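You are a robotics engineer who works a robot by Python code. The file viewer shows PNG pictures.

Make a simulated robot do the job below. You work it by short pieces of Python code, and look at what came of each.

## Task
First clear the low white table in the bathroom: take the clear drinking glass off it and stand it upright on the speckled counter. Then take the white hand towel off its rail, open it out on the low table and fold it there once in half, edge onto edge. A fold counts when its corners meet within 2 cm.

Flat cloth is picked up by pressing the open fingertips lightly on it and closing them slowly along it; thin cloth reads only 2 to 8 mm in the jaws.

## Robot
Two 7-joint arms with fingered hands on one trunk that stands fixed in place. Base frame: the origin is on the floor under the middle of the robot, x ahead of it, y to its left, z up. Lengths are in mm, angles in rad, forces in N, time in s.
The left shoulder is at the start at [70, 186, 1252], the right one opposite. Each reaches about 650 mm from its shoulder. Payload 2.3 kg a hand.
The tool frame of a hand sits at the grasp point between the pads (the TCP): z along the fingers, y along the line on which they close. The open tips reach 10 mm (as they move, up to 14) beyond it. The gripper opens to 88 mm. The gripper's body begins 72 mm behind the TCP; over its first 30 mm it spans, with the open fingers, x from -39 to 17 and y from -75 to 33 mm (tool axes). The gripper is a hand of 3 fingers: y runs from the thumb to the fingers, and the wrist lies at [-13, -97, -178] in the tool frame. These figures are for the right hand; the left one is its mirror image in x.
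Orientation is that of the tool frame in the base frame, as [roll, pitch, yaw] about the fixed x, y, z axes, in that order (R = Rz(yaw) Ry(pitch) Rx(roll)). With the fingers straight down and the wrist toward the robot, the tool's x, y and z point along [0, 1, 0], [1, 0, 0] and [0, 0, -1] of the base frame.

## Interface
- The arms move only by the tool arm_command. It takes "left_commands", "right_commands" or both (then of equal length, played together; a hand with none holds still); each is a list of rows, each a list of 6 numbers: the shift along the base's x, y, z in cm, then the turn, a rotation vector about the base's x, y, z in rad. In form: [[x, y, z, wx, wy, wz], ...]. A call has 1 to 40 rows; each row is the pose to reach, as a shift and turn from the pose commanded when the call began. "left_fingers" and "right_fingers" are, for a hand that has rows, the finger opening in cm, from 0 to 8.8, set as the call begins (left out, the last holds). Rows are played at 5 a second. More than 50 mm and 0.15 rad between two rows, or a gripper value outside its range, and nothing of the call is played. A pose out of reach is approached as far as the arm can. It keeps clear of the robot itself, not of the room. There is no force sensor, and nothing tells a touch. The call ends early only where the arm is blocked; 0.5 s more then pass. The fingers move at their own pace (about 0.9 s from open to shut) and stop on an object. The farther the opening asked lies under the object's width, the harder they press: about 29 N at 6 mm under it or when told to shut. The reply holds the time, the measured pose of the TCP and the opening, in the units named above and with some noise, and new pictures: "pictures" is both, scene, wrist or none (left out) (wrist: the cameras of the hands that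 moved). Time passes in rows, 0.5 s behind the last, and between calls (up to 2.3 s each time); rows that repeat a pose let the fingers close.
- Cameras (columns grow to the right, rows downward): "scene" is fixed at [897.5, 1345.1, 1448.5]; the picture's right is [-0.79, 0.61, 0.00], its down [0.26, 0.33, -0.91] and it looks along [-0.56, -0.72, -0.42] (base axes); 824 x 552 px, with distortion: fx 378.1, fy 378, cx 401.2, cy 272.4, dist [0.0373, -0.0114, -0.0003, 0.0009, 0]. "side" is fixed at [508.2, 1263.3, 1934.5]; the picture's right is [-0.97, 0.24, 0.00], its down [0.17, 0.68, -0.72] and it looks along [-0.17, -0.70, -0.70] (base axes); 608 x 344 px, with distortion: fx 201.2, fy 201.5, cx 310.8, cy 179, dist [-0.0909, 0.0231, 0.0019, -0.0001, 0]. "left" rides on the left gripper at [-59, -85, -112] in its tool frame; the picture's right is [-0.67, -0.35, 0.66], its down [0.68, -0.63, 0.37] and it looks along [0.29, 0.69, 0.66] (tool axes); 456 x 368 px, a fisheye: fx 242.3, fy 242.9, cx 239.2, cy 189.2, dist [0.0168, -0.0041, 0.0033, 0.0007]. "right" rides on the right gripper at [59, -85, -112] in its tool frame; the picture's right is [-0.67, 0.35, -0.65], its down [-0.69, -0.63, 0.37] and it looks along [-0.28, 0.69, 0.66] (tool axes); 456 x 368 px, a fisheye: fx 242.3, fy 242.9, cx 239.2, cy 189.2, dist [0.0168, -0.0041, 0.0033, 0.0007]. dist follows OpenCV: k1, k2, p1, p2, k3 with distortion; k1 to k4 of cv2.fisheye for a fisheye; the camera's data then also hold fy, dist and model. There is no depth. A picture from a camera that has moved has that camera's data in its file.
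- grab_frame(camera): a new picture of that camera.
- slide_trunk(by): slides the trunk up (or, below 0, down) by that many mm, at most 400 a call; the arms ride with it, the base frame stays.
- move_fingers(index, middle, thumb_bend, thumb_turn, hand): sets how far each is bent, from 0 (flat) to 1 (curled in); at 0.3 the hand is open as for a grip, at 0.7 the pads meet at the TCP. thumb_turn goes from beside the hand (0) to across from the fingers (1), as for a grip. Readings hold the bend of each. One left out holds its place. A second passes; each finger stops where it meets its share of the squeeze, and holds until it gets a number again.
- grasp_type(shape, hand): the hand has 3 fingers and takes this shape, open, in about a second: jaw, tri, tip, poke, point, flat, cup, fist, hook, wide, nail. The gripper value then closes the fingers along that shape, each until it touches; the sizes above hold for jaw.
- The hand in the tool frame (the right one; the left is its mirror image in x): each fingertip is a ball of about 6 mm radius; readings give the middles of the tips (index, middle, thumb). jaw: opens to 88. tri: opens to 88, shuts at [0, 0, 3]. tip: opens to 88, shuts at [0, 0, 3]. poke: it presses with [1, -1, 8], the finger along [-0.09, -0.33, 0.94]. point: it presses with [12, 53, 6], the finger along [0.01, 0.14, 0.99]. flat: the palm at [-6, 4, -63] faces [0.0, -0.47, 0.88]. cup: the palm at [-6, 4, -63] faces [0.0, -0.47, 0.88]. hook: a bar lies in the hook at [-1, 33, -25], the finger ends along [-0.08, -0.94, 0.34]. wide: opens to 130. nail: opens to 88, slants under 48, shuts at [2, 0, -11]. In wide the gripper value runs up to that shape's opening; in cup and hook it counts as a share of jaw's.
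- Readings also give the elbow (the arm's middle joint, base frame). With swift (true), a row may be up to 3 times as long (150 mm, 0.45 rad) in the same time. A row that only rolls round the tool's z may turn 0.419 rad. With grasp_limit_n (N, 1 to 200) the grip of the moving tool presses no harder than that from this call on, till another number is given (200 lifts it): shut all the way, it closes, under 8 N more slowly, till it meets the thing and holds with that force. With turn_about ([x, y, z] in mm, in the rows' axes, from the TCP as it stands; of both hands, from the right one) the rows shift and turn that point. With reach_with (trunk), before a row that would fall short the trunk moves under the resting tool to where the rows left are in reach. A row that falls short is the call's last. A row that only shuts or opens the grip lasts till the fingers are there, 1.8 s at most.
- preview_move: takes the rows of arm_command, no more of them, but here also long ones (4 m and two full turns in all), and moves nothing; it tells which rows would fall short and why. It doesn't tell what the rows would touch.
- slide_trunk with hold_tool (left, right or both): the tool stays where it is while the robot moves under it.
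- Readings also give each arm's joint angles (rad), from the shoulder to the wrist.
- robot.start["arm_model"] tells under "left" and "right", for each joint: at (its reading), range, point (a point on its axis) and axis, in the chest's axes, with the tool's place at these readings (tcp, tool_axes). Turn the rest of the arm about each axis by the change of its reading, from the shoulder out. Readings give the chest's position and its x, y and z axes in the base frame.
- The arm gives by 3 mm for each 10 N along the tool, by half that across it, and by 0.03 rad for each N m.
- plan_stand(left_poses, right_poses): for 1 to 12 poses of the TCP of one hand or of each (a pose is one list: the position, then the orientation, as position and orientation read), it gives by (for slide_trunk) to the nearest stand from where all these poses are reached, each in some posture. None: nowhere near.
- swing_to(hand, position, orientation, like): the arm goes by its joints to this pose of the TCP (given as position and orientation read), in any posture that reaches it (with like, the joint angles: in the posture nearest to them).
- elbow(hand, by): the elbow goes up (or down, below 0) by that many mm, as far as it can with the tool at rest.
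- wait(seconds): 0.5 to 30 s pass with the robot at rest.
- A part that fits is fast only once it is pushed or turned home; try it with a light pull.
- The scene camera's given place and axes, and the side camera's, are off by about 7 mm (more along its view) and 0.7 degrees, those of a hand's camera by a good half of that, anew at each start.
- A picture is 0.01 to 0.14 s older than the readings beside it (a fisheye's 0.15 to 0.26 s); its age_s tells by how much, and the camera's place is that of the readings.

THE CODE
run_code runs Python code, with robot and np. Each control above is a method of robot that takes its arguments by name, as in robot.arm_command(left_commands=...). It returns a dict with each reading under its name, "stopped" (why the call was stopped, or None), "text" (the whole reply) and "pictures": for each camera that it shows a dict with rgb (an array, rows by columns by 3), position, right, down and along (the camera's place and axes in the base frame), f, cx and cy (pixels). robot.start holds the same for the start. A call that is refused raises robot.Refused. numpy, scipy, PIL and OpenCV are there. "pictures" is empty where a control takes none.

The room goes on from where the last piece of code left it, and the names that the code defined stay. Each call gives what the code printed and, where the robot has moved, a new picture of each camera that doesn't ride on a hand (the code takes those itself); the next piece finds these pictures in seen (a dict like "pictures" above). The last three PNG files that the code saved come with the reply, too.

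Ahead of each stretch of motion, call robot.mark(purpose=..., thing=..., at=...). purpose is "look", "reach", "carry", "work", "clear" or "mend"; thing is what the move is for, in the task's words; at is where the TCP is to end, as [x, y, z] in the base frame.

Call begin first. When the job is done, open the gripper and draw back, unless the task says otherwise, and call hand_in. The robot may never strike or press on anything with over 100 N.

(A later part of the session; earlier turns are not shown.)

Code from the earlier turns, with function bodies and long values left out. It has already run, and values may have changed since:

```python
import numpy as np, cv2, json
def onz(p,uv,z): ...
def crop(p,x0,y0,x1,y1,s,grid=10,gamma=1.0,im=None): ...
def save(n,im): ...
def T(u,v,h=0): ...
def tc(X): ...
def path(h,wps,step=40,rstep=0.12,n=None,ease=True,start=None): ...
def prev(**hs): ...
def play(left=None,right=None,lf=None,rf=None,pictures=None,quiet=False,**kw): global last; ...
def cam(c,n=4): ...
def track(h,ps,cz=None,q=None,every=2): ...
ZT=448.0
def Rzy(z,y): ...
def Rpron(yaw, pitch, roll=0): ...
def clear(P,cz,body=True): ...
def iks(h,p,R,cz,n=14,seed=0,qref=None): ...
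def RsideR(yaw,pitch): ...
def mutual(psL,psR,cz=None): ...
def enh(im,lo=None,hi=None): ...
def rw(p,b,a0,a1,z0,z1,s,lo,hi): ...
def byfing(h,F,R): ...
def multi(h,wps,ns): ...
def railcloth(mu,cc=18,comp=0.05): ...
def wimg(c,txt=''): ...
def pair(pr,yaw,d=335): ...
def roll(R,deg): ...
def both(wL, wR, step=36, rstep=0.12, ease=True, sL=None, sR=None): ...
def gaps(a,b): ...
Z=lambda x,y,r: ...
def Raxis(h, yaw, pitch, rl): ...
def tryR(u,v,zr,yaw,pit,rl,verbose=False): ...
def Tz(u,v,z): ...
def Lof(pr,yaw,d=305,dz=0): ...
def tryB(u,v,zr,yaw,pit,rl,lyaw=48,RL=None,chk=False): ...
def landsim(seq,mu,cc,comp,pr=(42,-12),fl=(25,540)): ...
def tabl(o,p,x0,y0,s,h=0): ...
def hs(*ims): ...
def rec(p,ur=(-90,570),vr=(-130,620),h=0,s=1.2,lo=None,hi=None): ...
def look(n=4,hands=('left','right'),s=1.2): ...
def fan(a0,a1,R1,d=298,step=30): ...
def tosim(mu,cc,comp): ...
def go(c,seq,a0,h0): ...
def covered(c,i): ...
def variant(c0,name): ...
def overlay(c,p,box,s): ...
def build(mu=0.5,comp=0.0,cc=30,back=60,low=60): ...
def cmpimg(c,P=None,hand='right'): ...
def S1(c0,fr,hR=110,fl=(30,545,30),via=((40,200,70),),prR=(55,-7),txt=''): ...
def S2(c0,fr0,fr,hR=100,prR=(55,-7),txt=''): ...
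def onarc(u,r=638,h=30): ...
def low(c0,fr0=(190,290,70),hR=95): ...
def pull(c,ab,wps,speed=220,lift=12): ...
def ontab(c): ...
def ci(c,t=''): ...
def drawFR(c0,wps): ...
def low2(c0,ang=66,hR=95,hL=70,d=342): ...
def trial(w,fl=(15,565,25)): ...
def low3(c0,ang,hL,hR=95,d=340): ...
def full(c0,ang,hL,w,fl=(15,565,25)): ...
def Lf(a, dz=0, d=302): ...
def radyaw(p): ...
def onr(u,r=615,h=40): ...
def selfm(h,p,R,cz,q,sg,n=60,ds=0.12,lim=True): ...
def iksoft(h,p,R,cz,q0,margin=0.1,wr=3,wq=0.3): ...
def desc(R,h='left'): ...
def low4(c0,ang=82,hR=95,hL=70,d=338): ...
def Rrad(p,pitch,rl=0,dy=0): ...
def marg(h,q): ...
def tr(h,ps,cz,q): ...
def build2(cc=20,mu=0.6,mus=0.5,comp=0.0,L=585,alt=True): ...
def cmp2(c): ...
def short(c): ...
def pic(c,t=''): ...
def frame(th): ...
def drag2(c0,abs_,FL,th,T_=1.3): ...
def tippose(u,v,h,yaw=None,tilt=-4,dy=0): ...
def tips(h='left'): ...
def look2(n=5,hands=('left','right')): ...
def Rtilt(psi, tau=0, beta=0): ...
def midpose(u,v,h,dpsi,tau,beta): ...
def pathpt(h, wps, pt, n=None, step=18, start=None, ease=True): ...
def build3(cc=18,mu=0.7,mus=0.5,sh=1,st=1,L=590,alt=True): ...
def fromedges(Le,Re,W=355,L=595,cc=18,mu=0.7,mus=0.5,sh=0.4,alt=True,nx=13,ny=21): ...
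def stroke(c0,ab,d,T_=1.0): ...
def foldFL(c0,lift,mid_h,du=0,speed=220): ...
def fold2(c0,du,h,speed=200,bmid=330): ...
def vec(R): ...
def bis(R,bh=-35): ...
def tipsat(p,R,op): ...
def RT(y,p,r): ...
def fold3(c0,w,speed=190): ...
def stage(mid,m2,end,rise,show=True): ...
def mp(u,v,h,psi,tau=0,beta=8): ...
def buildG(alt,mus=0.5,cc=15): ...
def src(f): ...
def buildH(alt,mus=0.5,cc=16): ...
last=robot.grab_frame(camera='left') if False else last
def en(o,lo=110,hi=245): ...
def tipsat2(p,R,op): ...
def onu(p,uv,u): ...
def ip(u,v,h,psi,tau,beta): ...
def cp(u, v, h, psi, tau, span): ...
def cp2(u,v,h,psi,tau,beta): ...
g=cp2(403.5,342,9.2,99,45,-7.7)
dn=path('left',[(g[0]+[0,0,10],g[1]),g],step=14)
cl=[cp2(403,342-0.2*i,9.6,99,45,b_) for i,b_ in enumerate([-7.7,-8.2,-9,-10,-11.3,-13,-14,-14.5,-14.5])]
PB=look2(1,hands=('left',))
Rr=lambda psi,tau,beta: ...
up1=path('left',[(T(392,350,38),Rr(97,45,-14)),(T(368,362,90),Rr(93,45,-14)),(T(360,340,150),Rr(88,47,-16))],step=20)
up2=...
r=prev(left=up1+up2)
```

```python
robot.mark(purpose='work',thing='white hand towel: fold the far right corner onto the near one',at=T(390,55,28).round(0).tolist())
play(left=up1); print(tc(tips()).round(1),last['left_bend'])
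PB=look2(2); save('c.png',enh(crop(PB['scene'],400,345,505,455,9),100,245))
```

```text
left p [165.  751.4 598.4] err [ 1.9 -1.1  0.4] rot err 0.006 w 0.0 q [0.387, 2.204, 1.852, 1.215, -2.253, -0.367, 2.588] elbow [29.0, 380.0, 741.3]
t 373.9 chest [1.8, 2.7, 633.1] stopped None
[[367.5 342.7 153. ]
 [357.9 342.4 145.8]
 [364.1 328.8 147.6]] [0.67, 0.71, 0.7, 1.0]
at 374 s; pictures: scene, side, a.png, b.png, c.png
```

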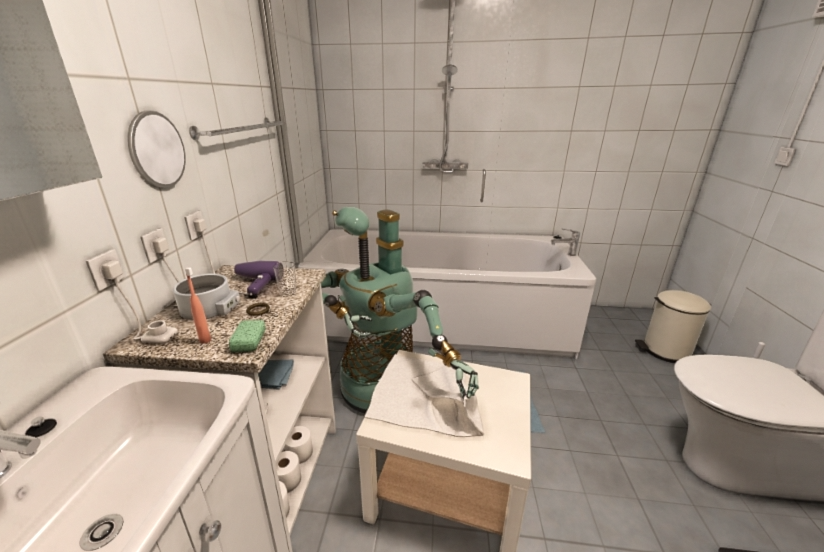

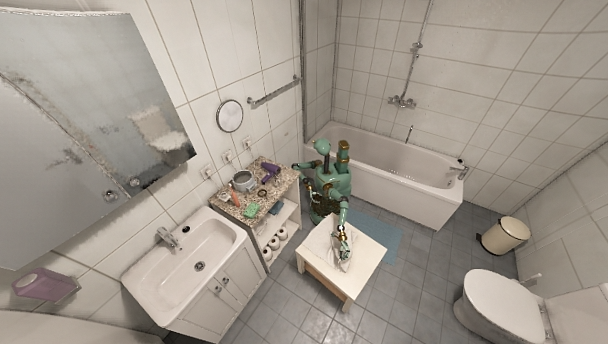

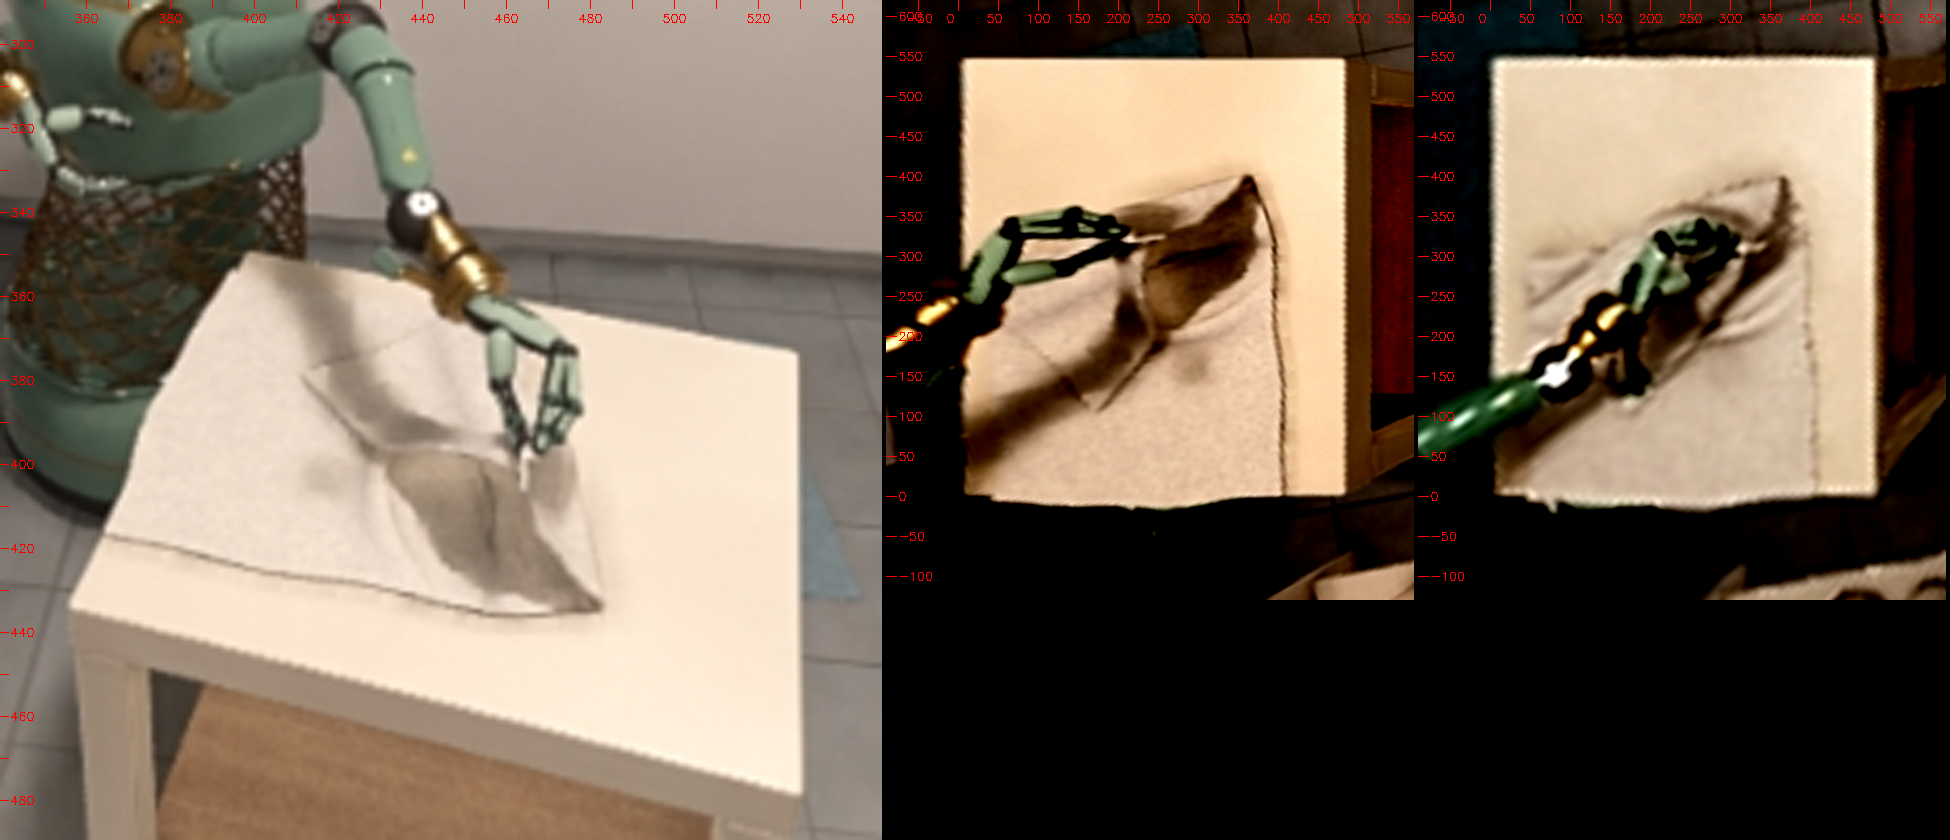

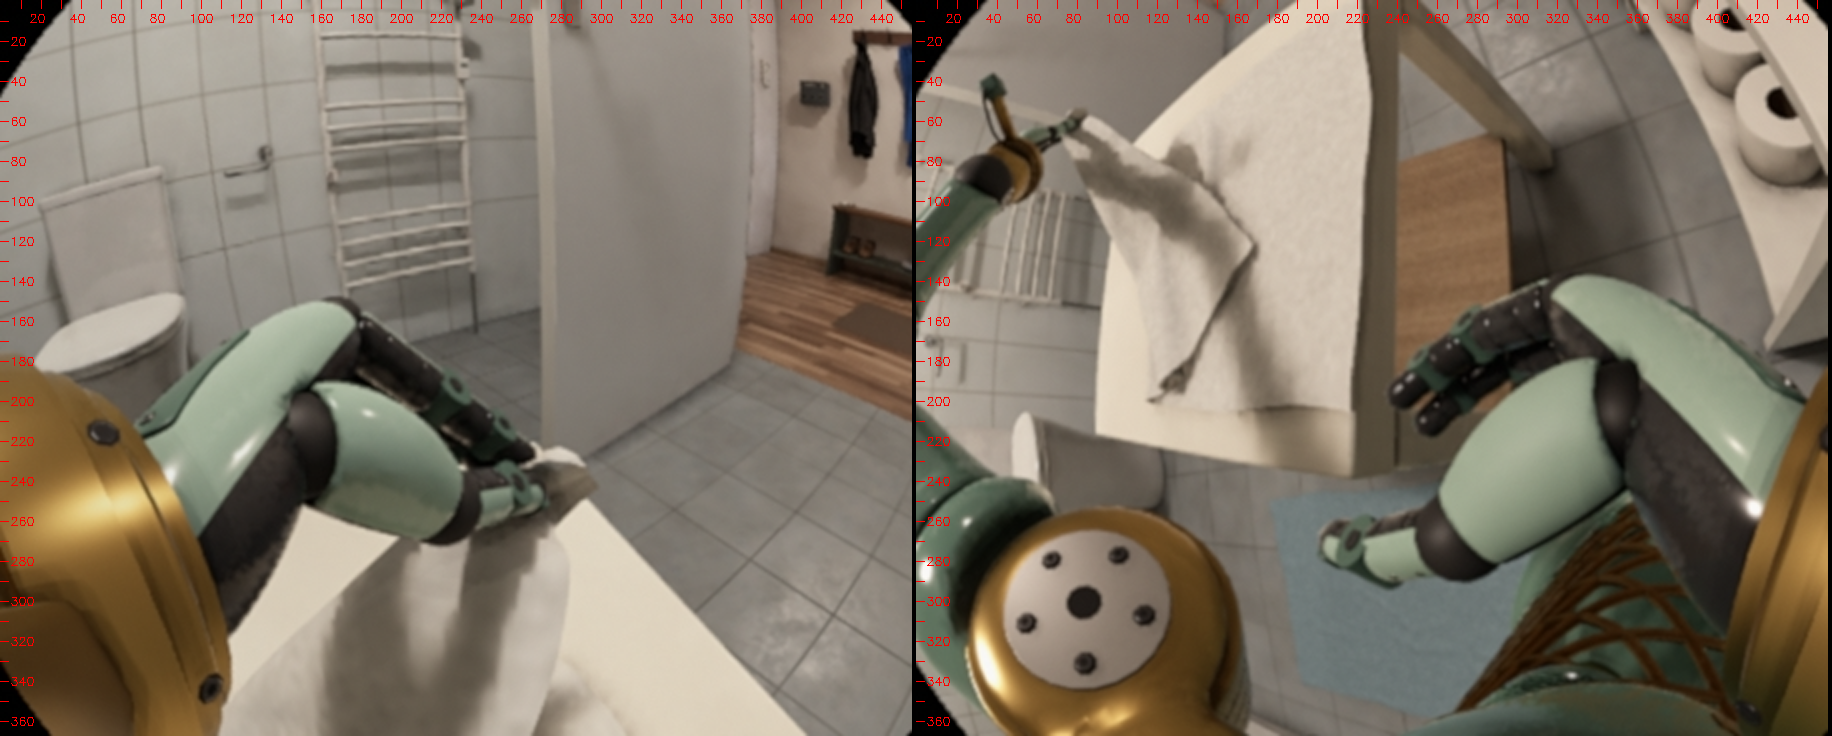

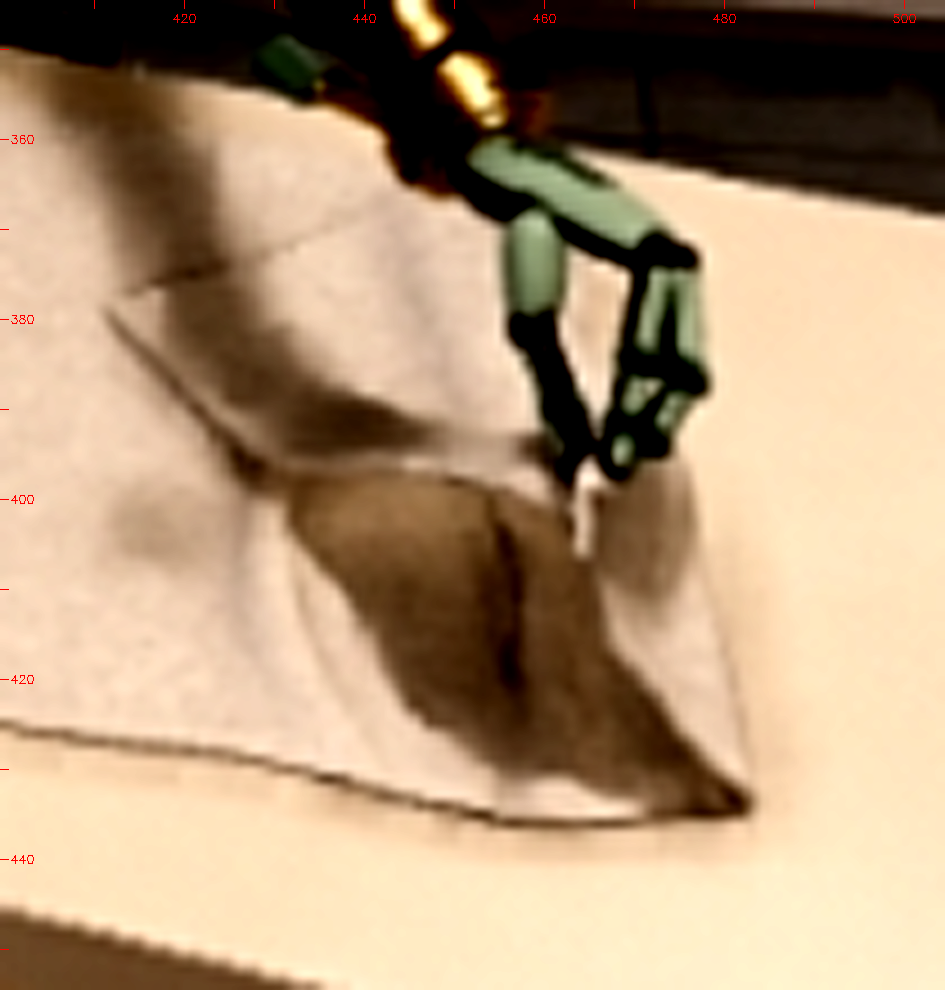

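```python
up2=path('left',[(T(365,282,207),Rr(80,50,-20)),(T(376,218,226),Rr(74,50,-20)),(T(383,160,196),Rr(69,49,-18))],step=26)
r=prev(left=up2)
if 'every row is in reach' in r['text']:
    play(left=up2); print(tc(tips()).round(1),last['left_bend'])
    PB=look2(3); save('c.png',enh(crop(PB['scene'],370,335,485,450,8),100,245))
```

```text
every row is in reach
left fingertips at the last pose, as now bent (base frame): [[292.0, 622.0, 645.0], [283.0, 620.0, 638.0], [292.0, 609.0, 639.0]]
left p [286.3 614.6 641.5] err [ 1.8 -3.  -2.5] rot err 0.005 w 0.0 q [0.705, 2.327, 2.182, 1.847, -2.412, -0.737, 2.426] elbow [-13.5, 367.5, 751.7]
t 376.5 chest [1.9, 2.3, 632.8] stopped None
[[391.1 157.9 196.8]
 [379.7 160.4 189.1]
 [383.2 146.5 191.5]] [0.67, 0.72, 0.7, 1.0]
at 377 s; pictures: scene, side, a.png, b.png, c.png
```

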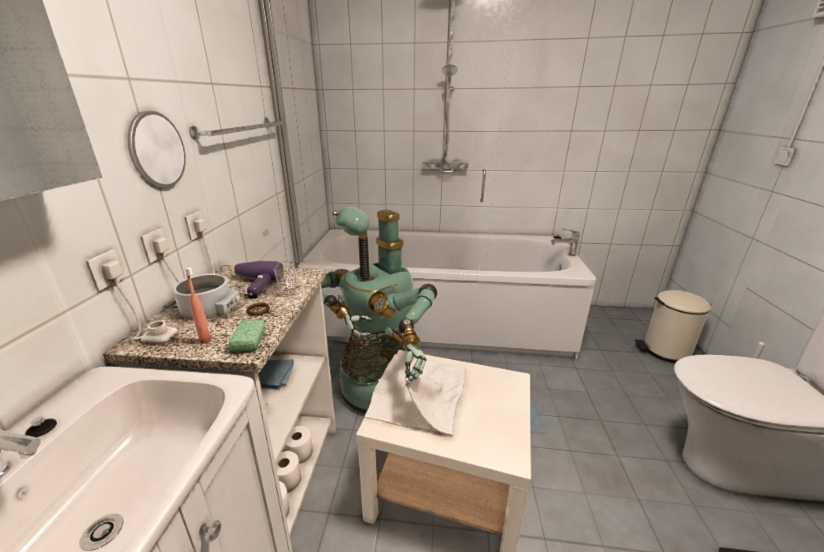

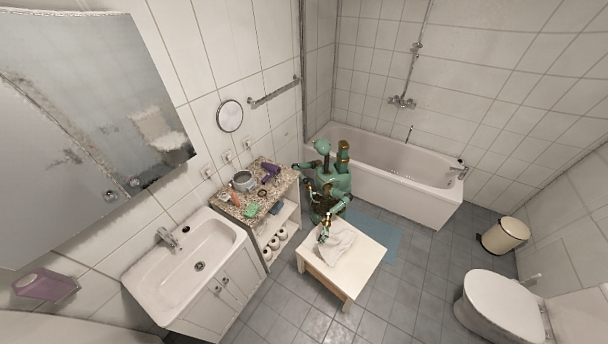

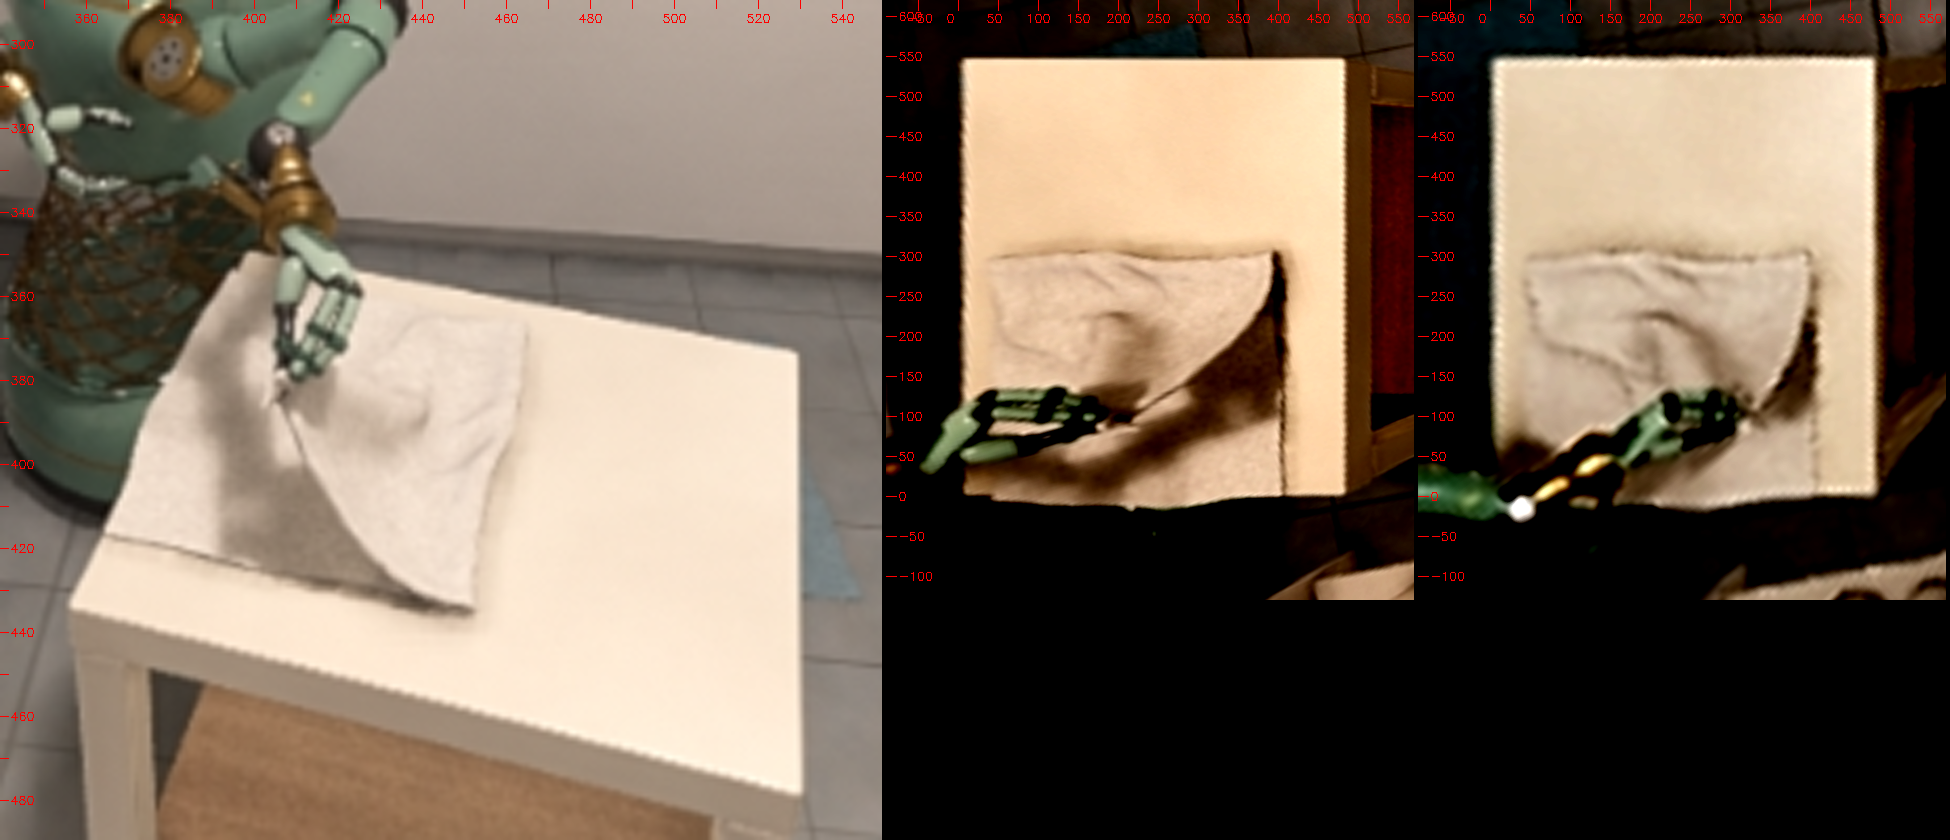

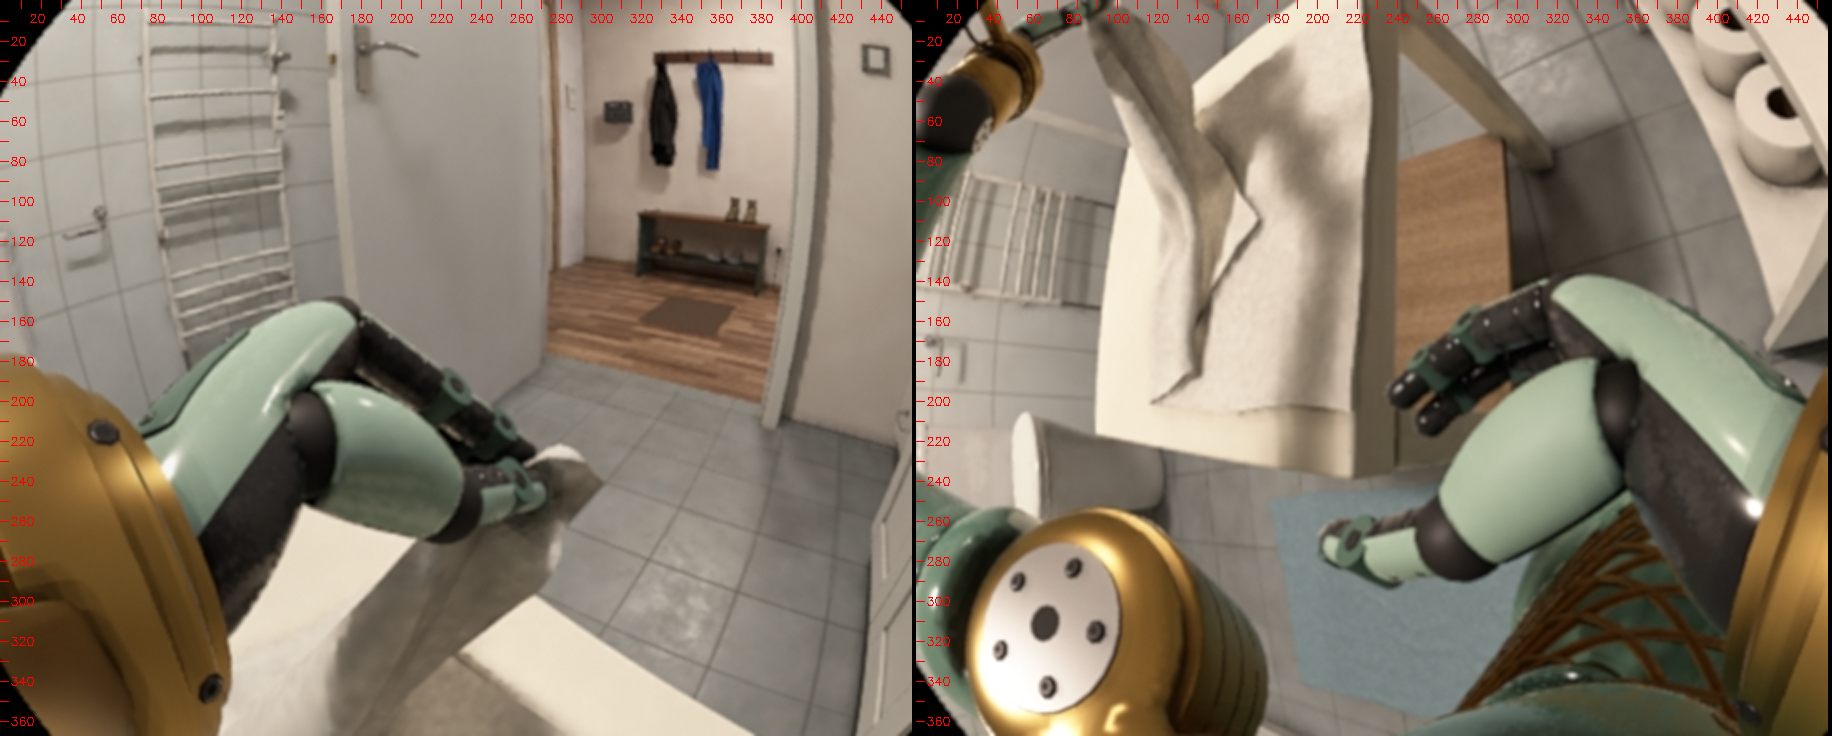

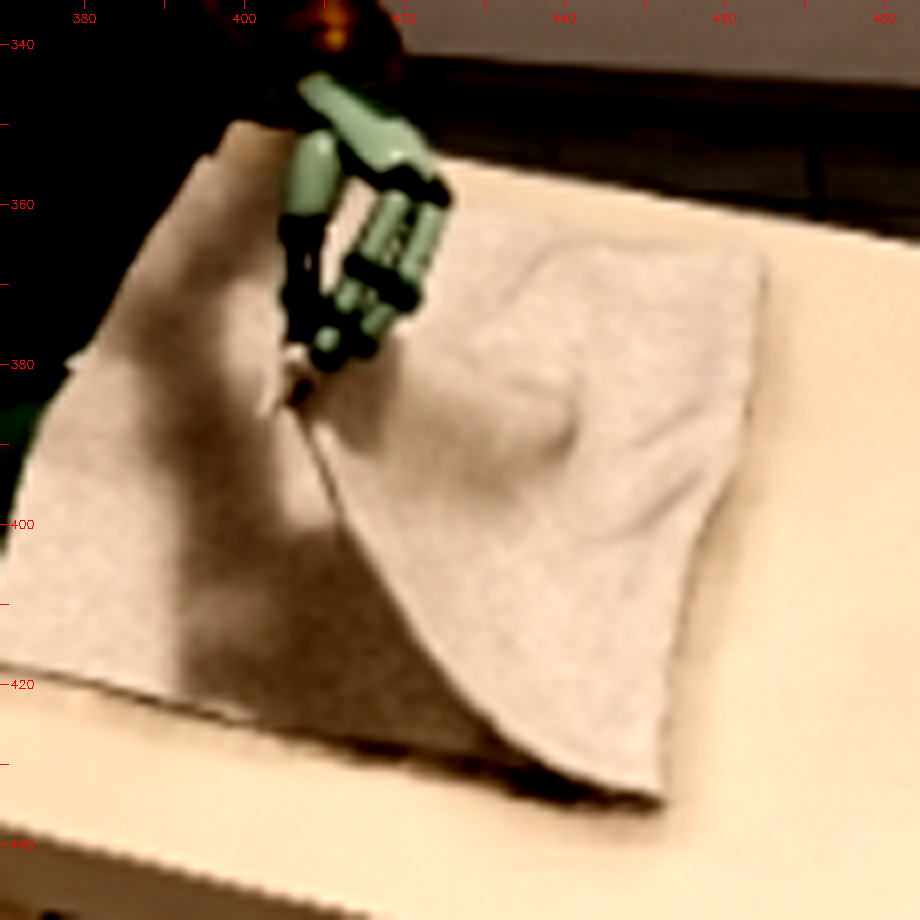

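```python
PB={c:cam(c,6) for c in ('scene','side','left','right')}
R_=PB['right']; S=PB['scene']
o=enh(crop(R_,70,0,235,215,4.6),80,235)
save('a.png',hs(o,enh(crop(PB['left'],90,240,300,368,5),70,235)))
save('b.png',hs(enh(crop(PB['side'],300,215,362,270,16),120,245),enh(crop(S,385,345,475,440,10),130,245)))
for uv in [(170.5,110),(158,87),(148,72),(140,62),(156,132),(143,155),(140,185),(118,201)]: print(uv,tc(onz(R_,uv,ZT+7)).round(0))
```

```text
(170.5, 110) [204. 107.   7.]
(158, 87) [268. 158.   7.]
(148, 72) [326. 210.   7.]
(140, 62) [378. 261.   7.]
(156, 132) [173. 147.   7.]
(143, 155) [137. 188.   7.]
(140, 185) [ 81. 193.   7.]
(118, 201) [ 50. 295.   7.]
at 377 s; pictures: a.png, b.png
```

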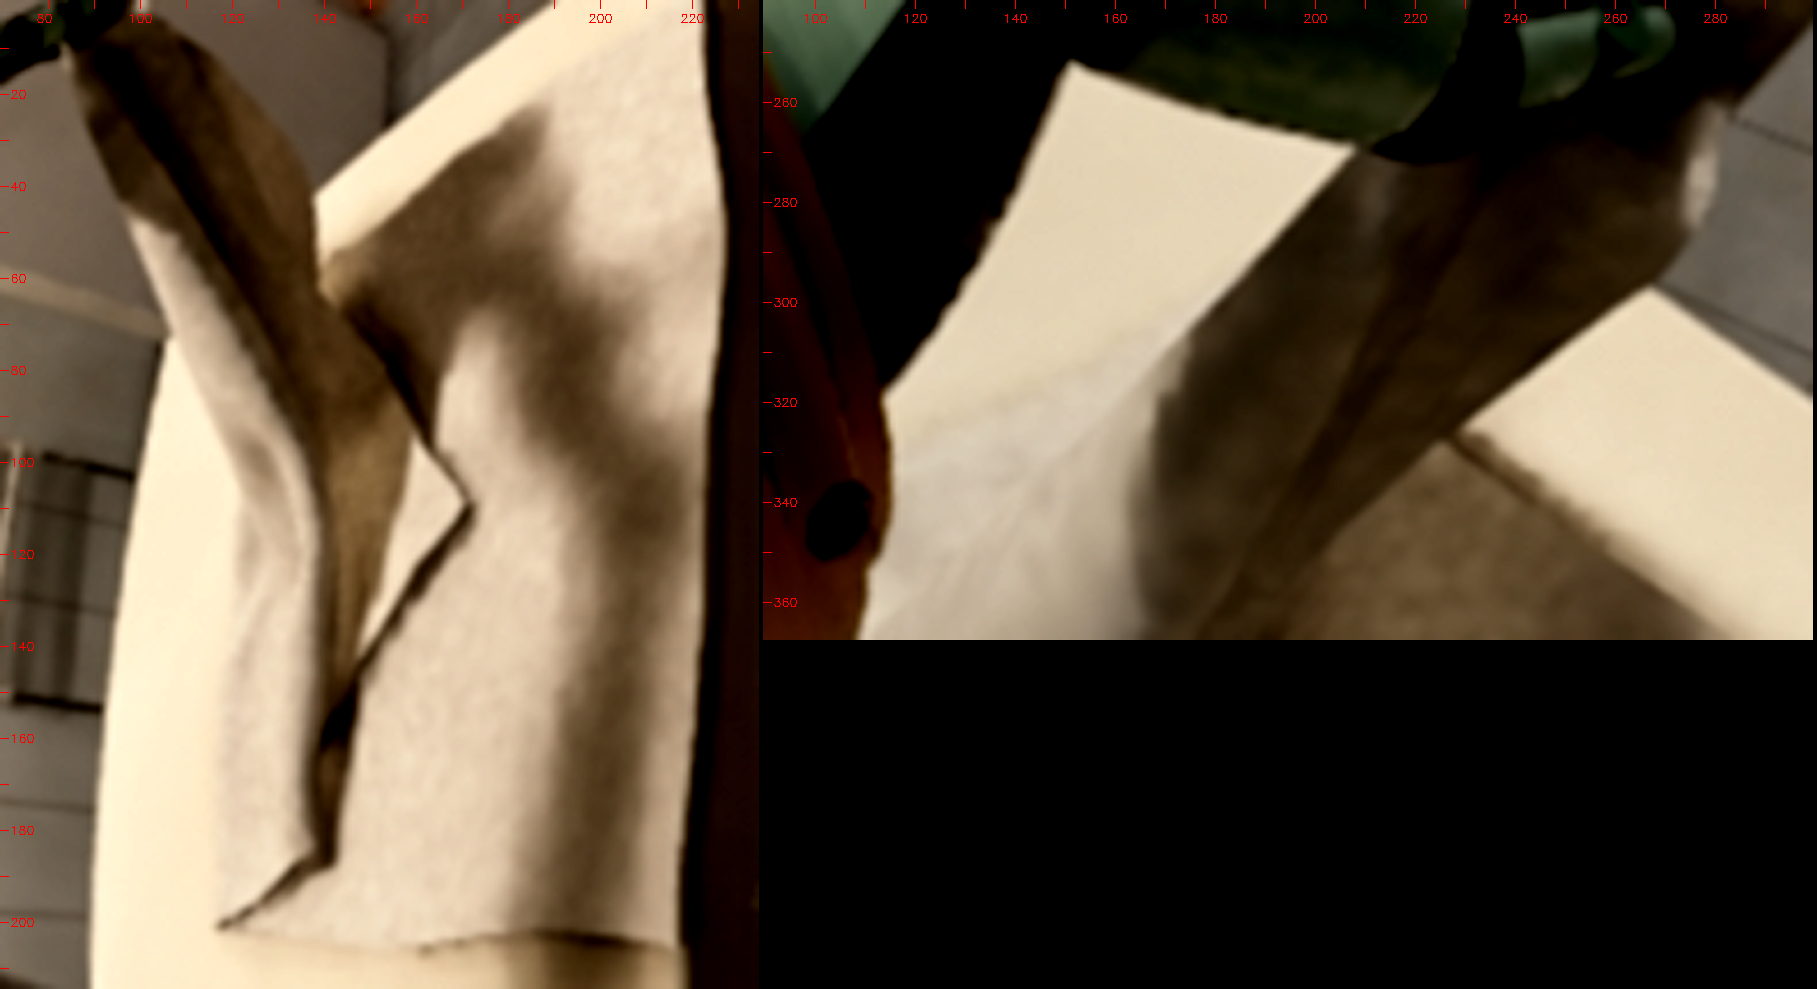

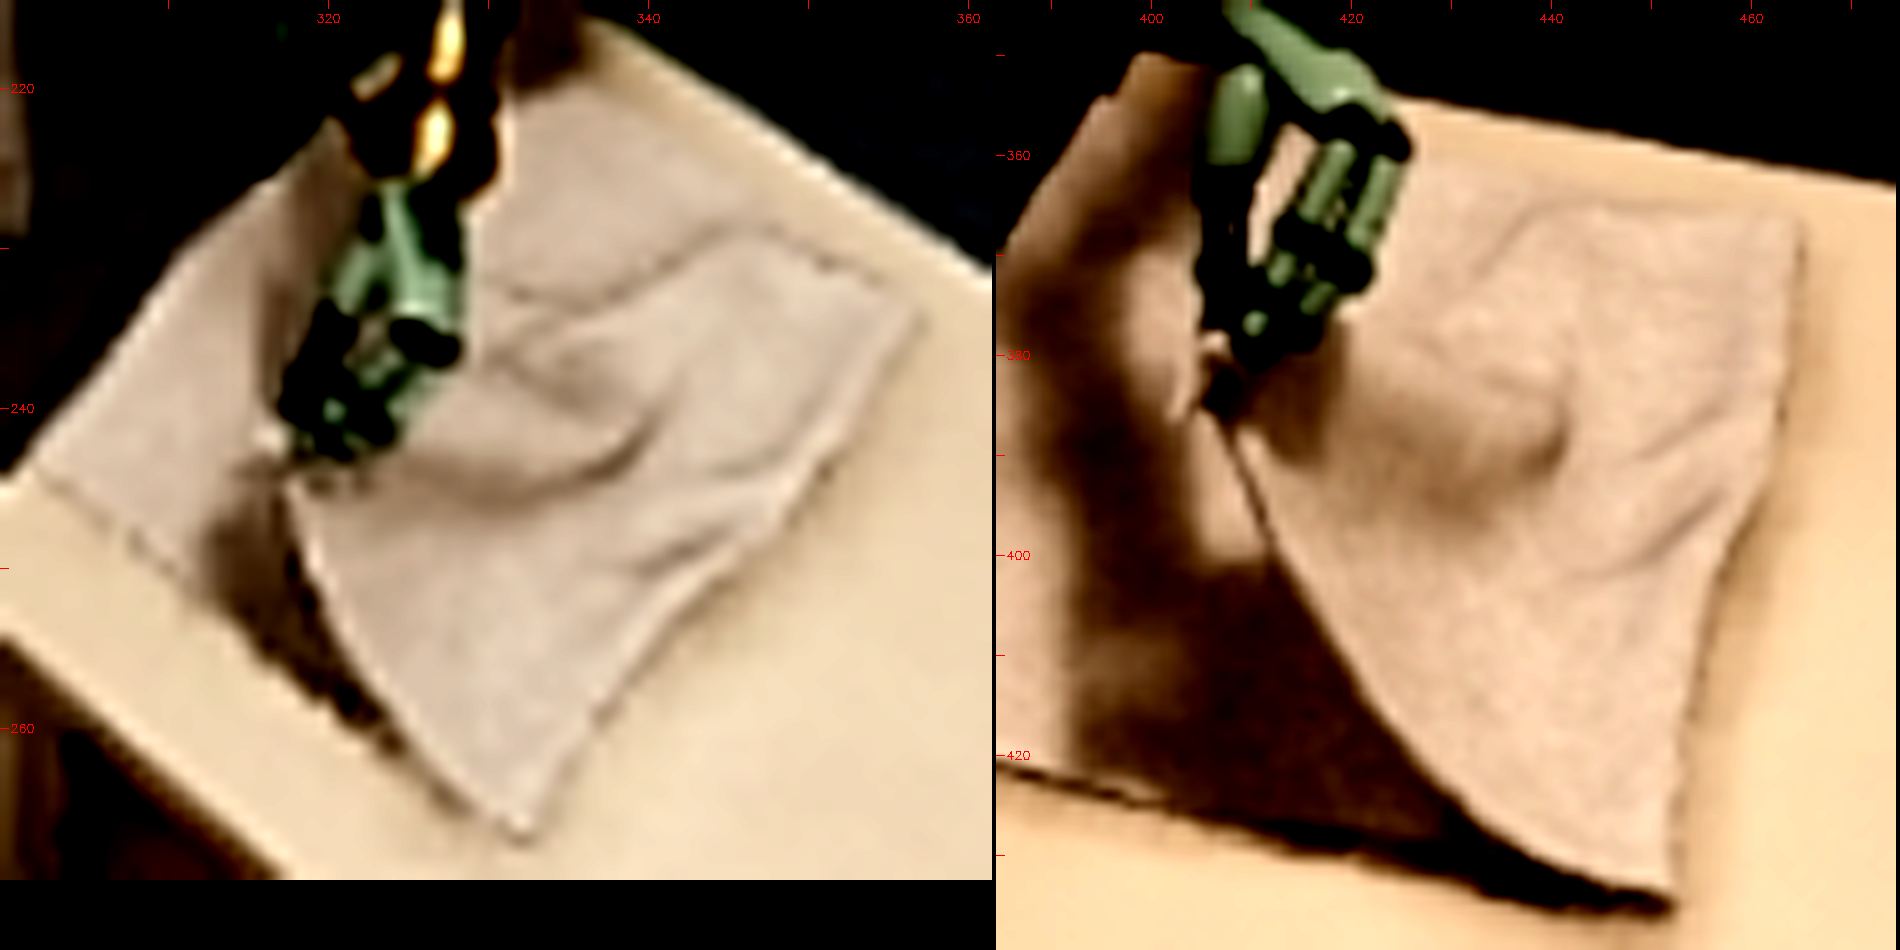

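```python
dn=path('left',[(T(402,185,160),Rr(71,49,-17)),(T(422,195,100),Rr(73,46,-13))],step=22)
r=prev(left=dn)
if 'every row is in reach' in r['text']:
    play(left=dn); print(tc(tips()).round(1),last['left_bend'])
    PB=look2(3); save('c.png',hs(enh(crop(PB['scene'],380,345,480,450,9),100,245),enh(crop(PB['right'],90,10,235,215,4.6),80,235)))
```

```text
every row is in reach
left fingertips at the last pose, as now bent (base frame): [[304.0, 673.0, 549.0], [295.0, 668.0, 542.0], [305.0, 660.0, 544.0]]
left p [297.4 665.1 545.7] err [ 0.8 -3.4 -2.3] rot err 0.006 w 0.0 q [0.74, 1.998, 2.011, 1.543, -2.543, -0.716, 2.47] elbow [26.7, 403.8, 696.8]
t 379.0 chest [2.1, 2.6, 632.8] stopped None
[[429.1 194.  100.3]
 [417.  195.   93.4]
 [421.8 181.6  96.3]] [0.67, 0.72, 0.7, 1.0]
at 379 s; pictures: scene, side, a.png, b.png, c.png
```

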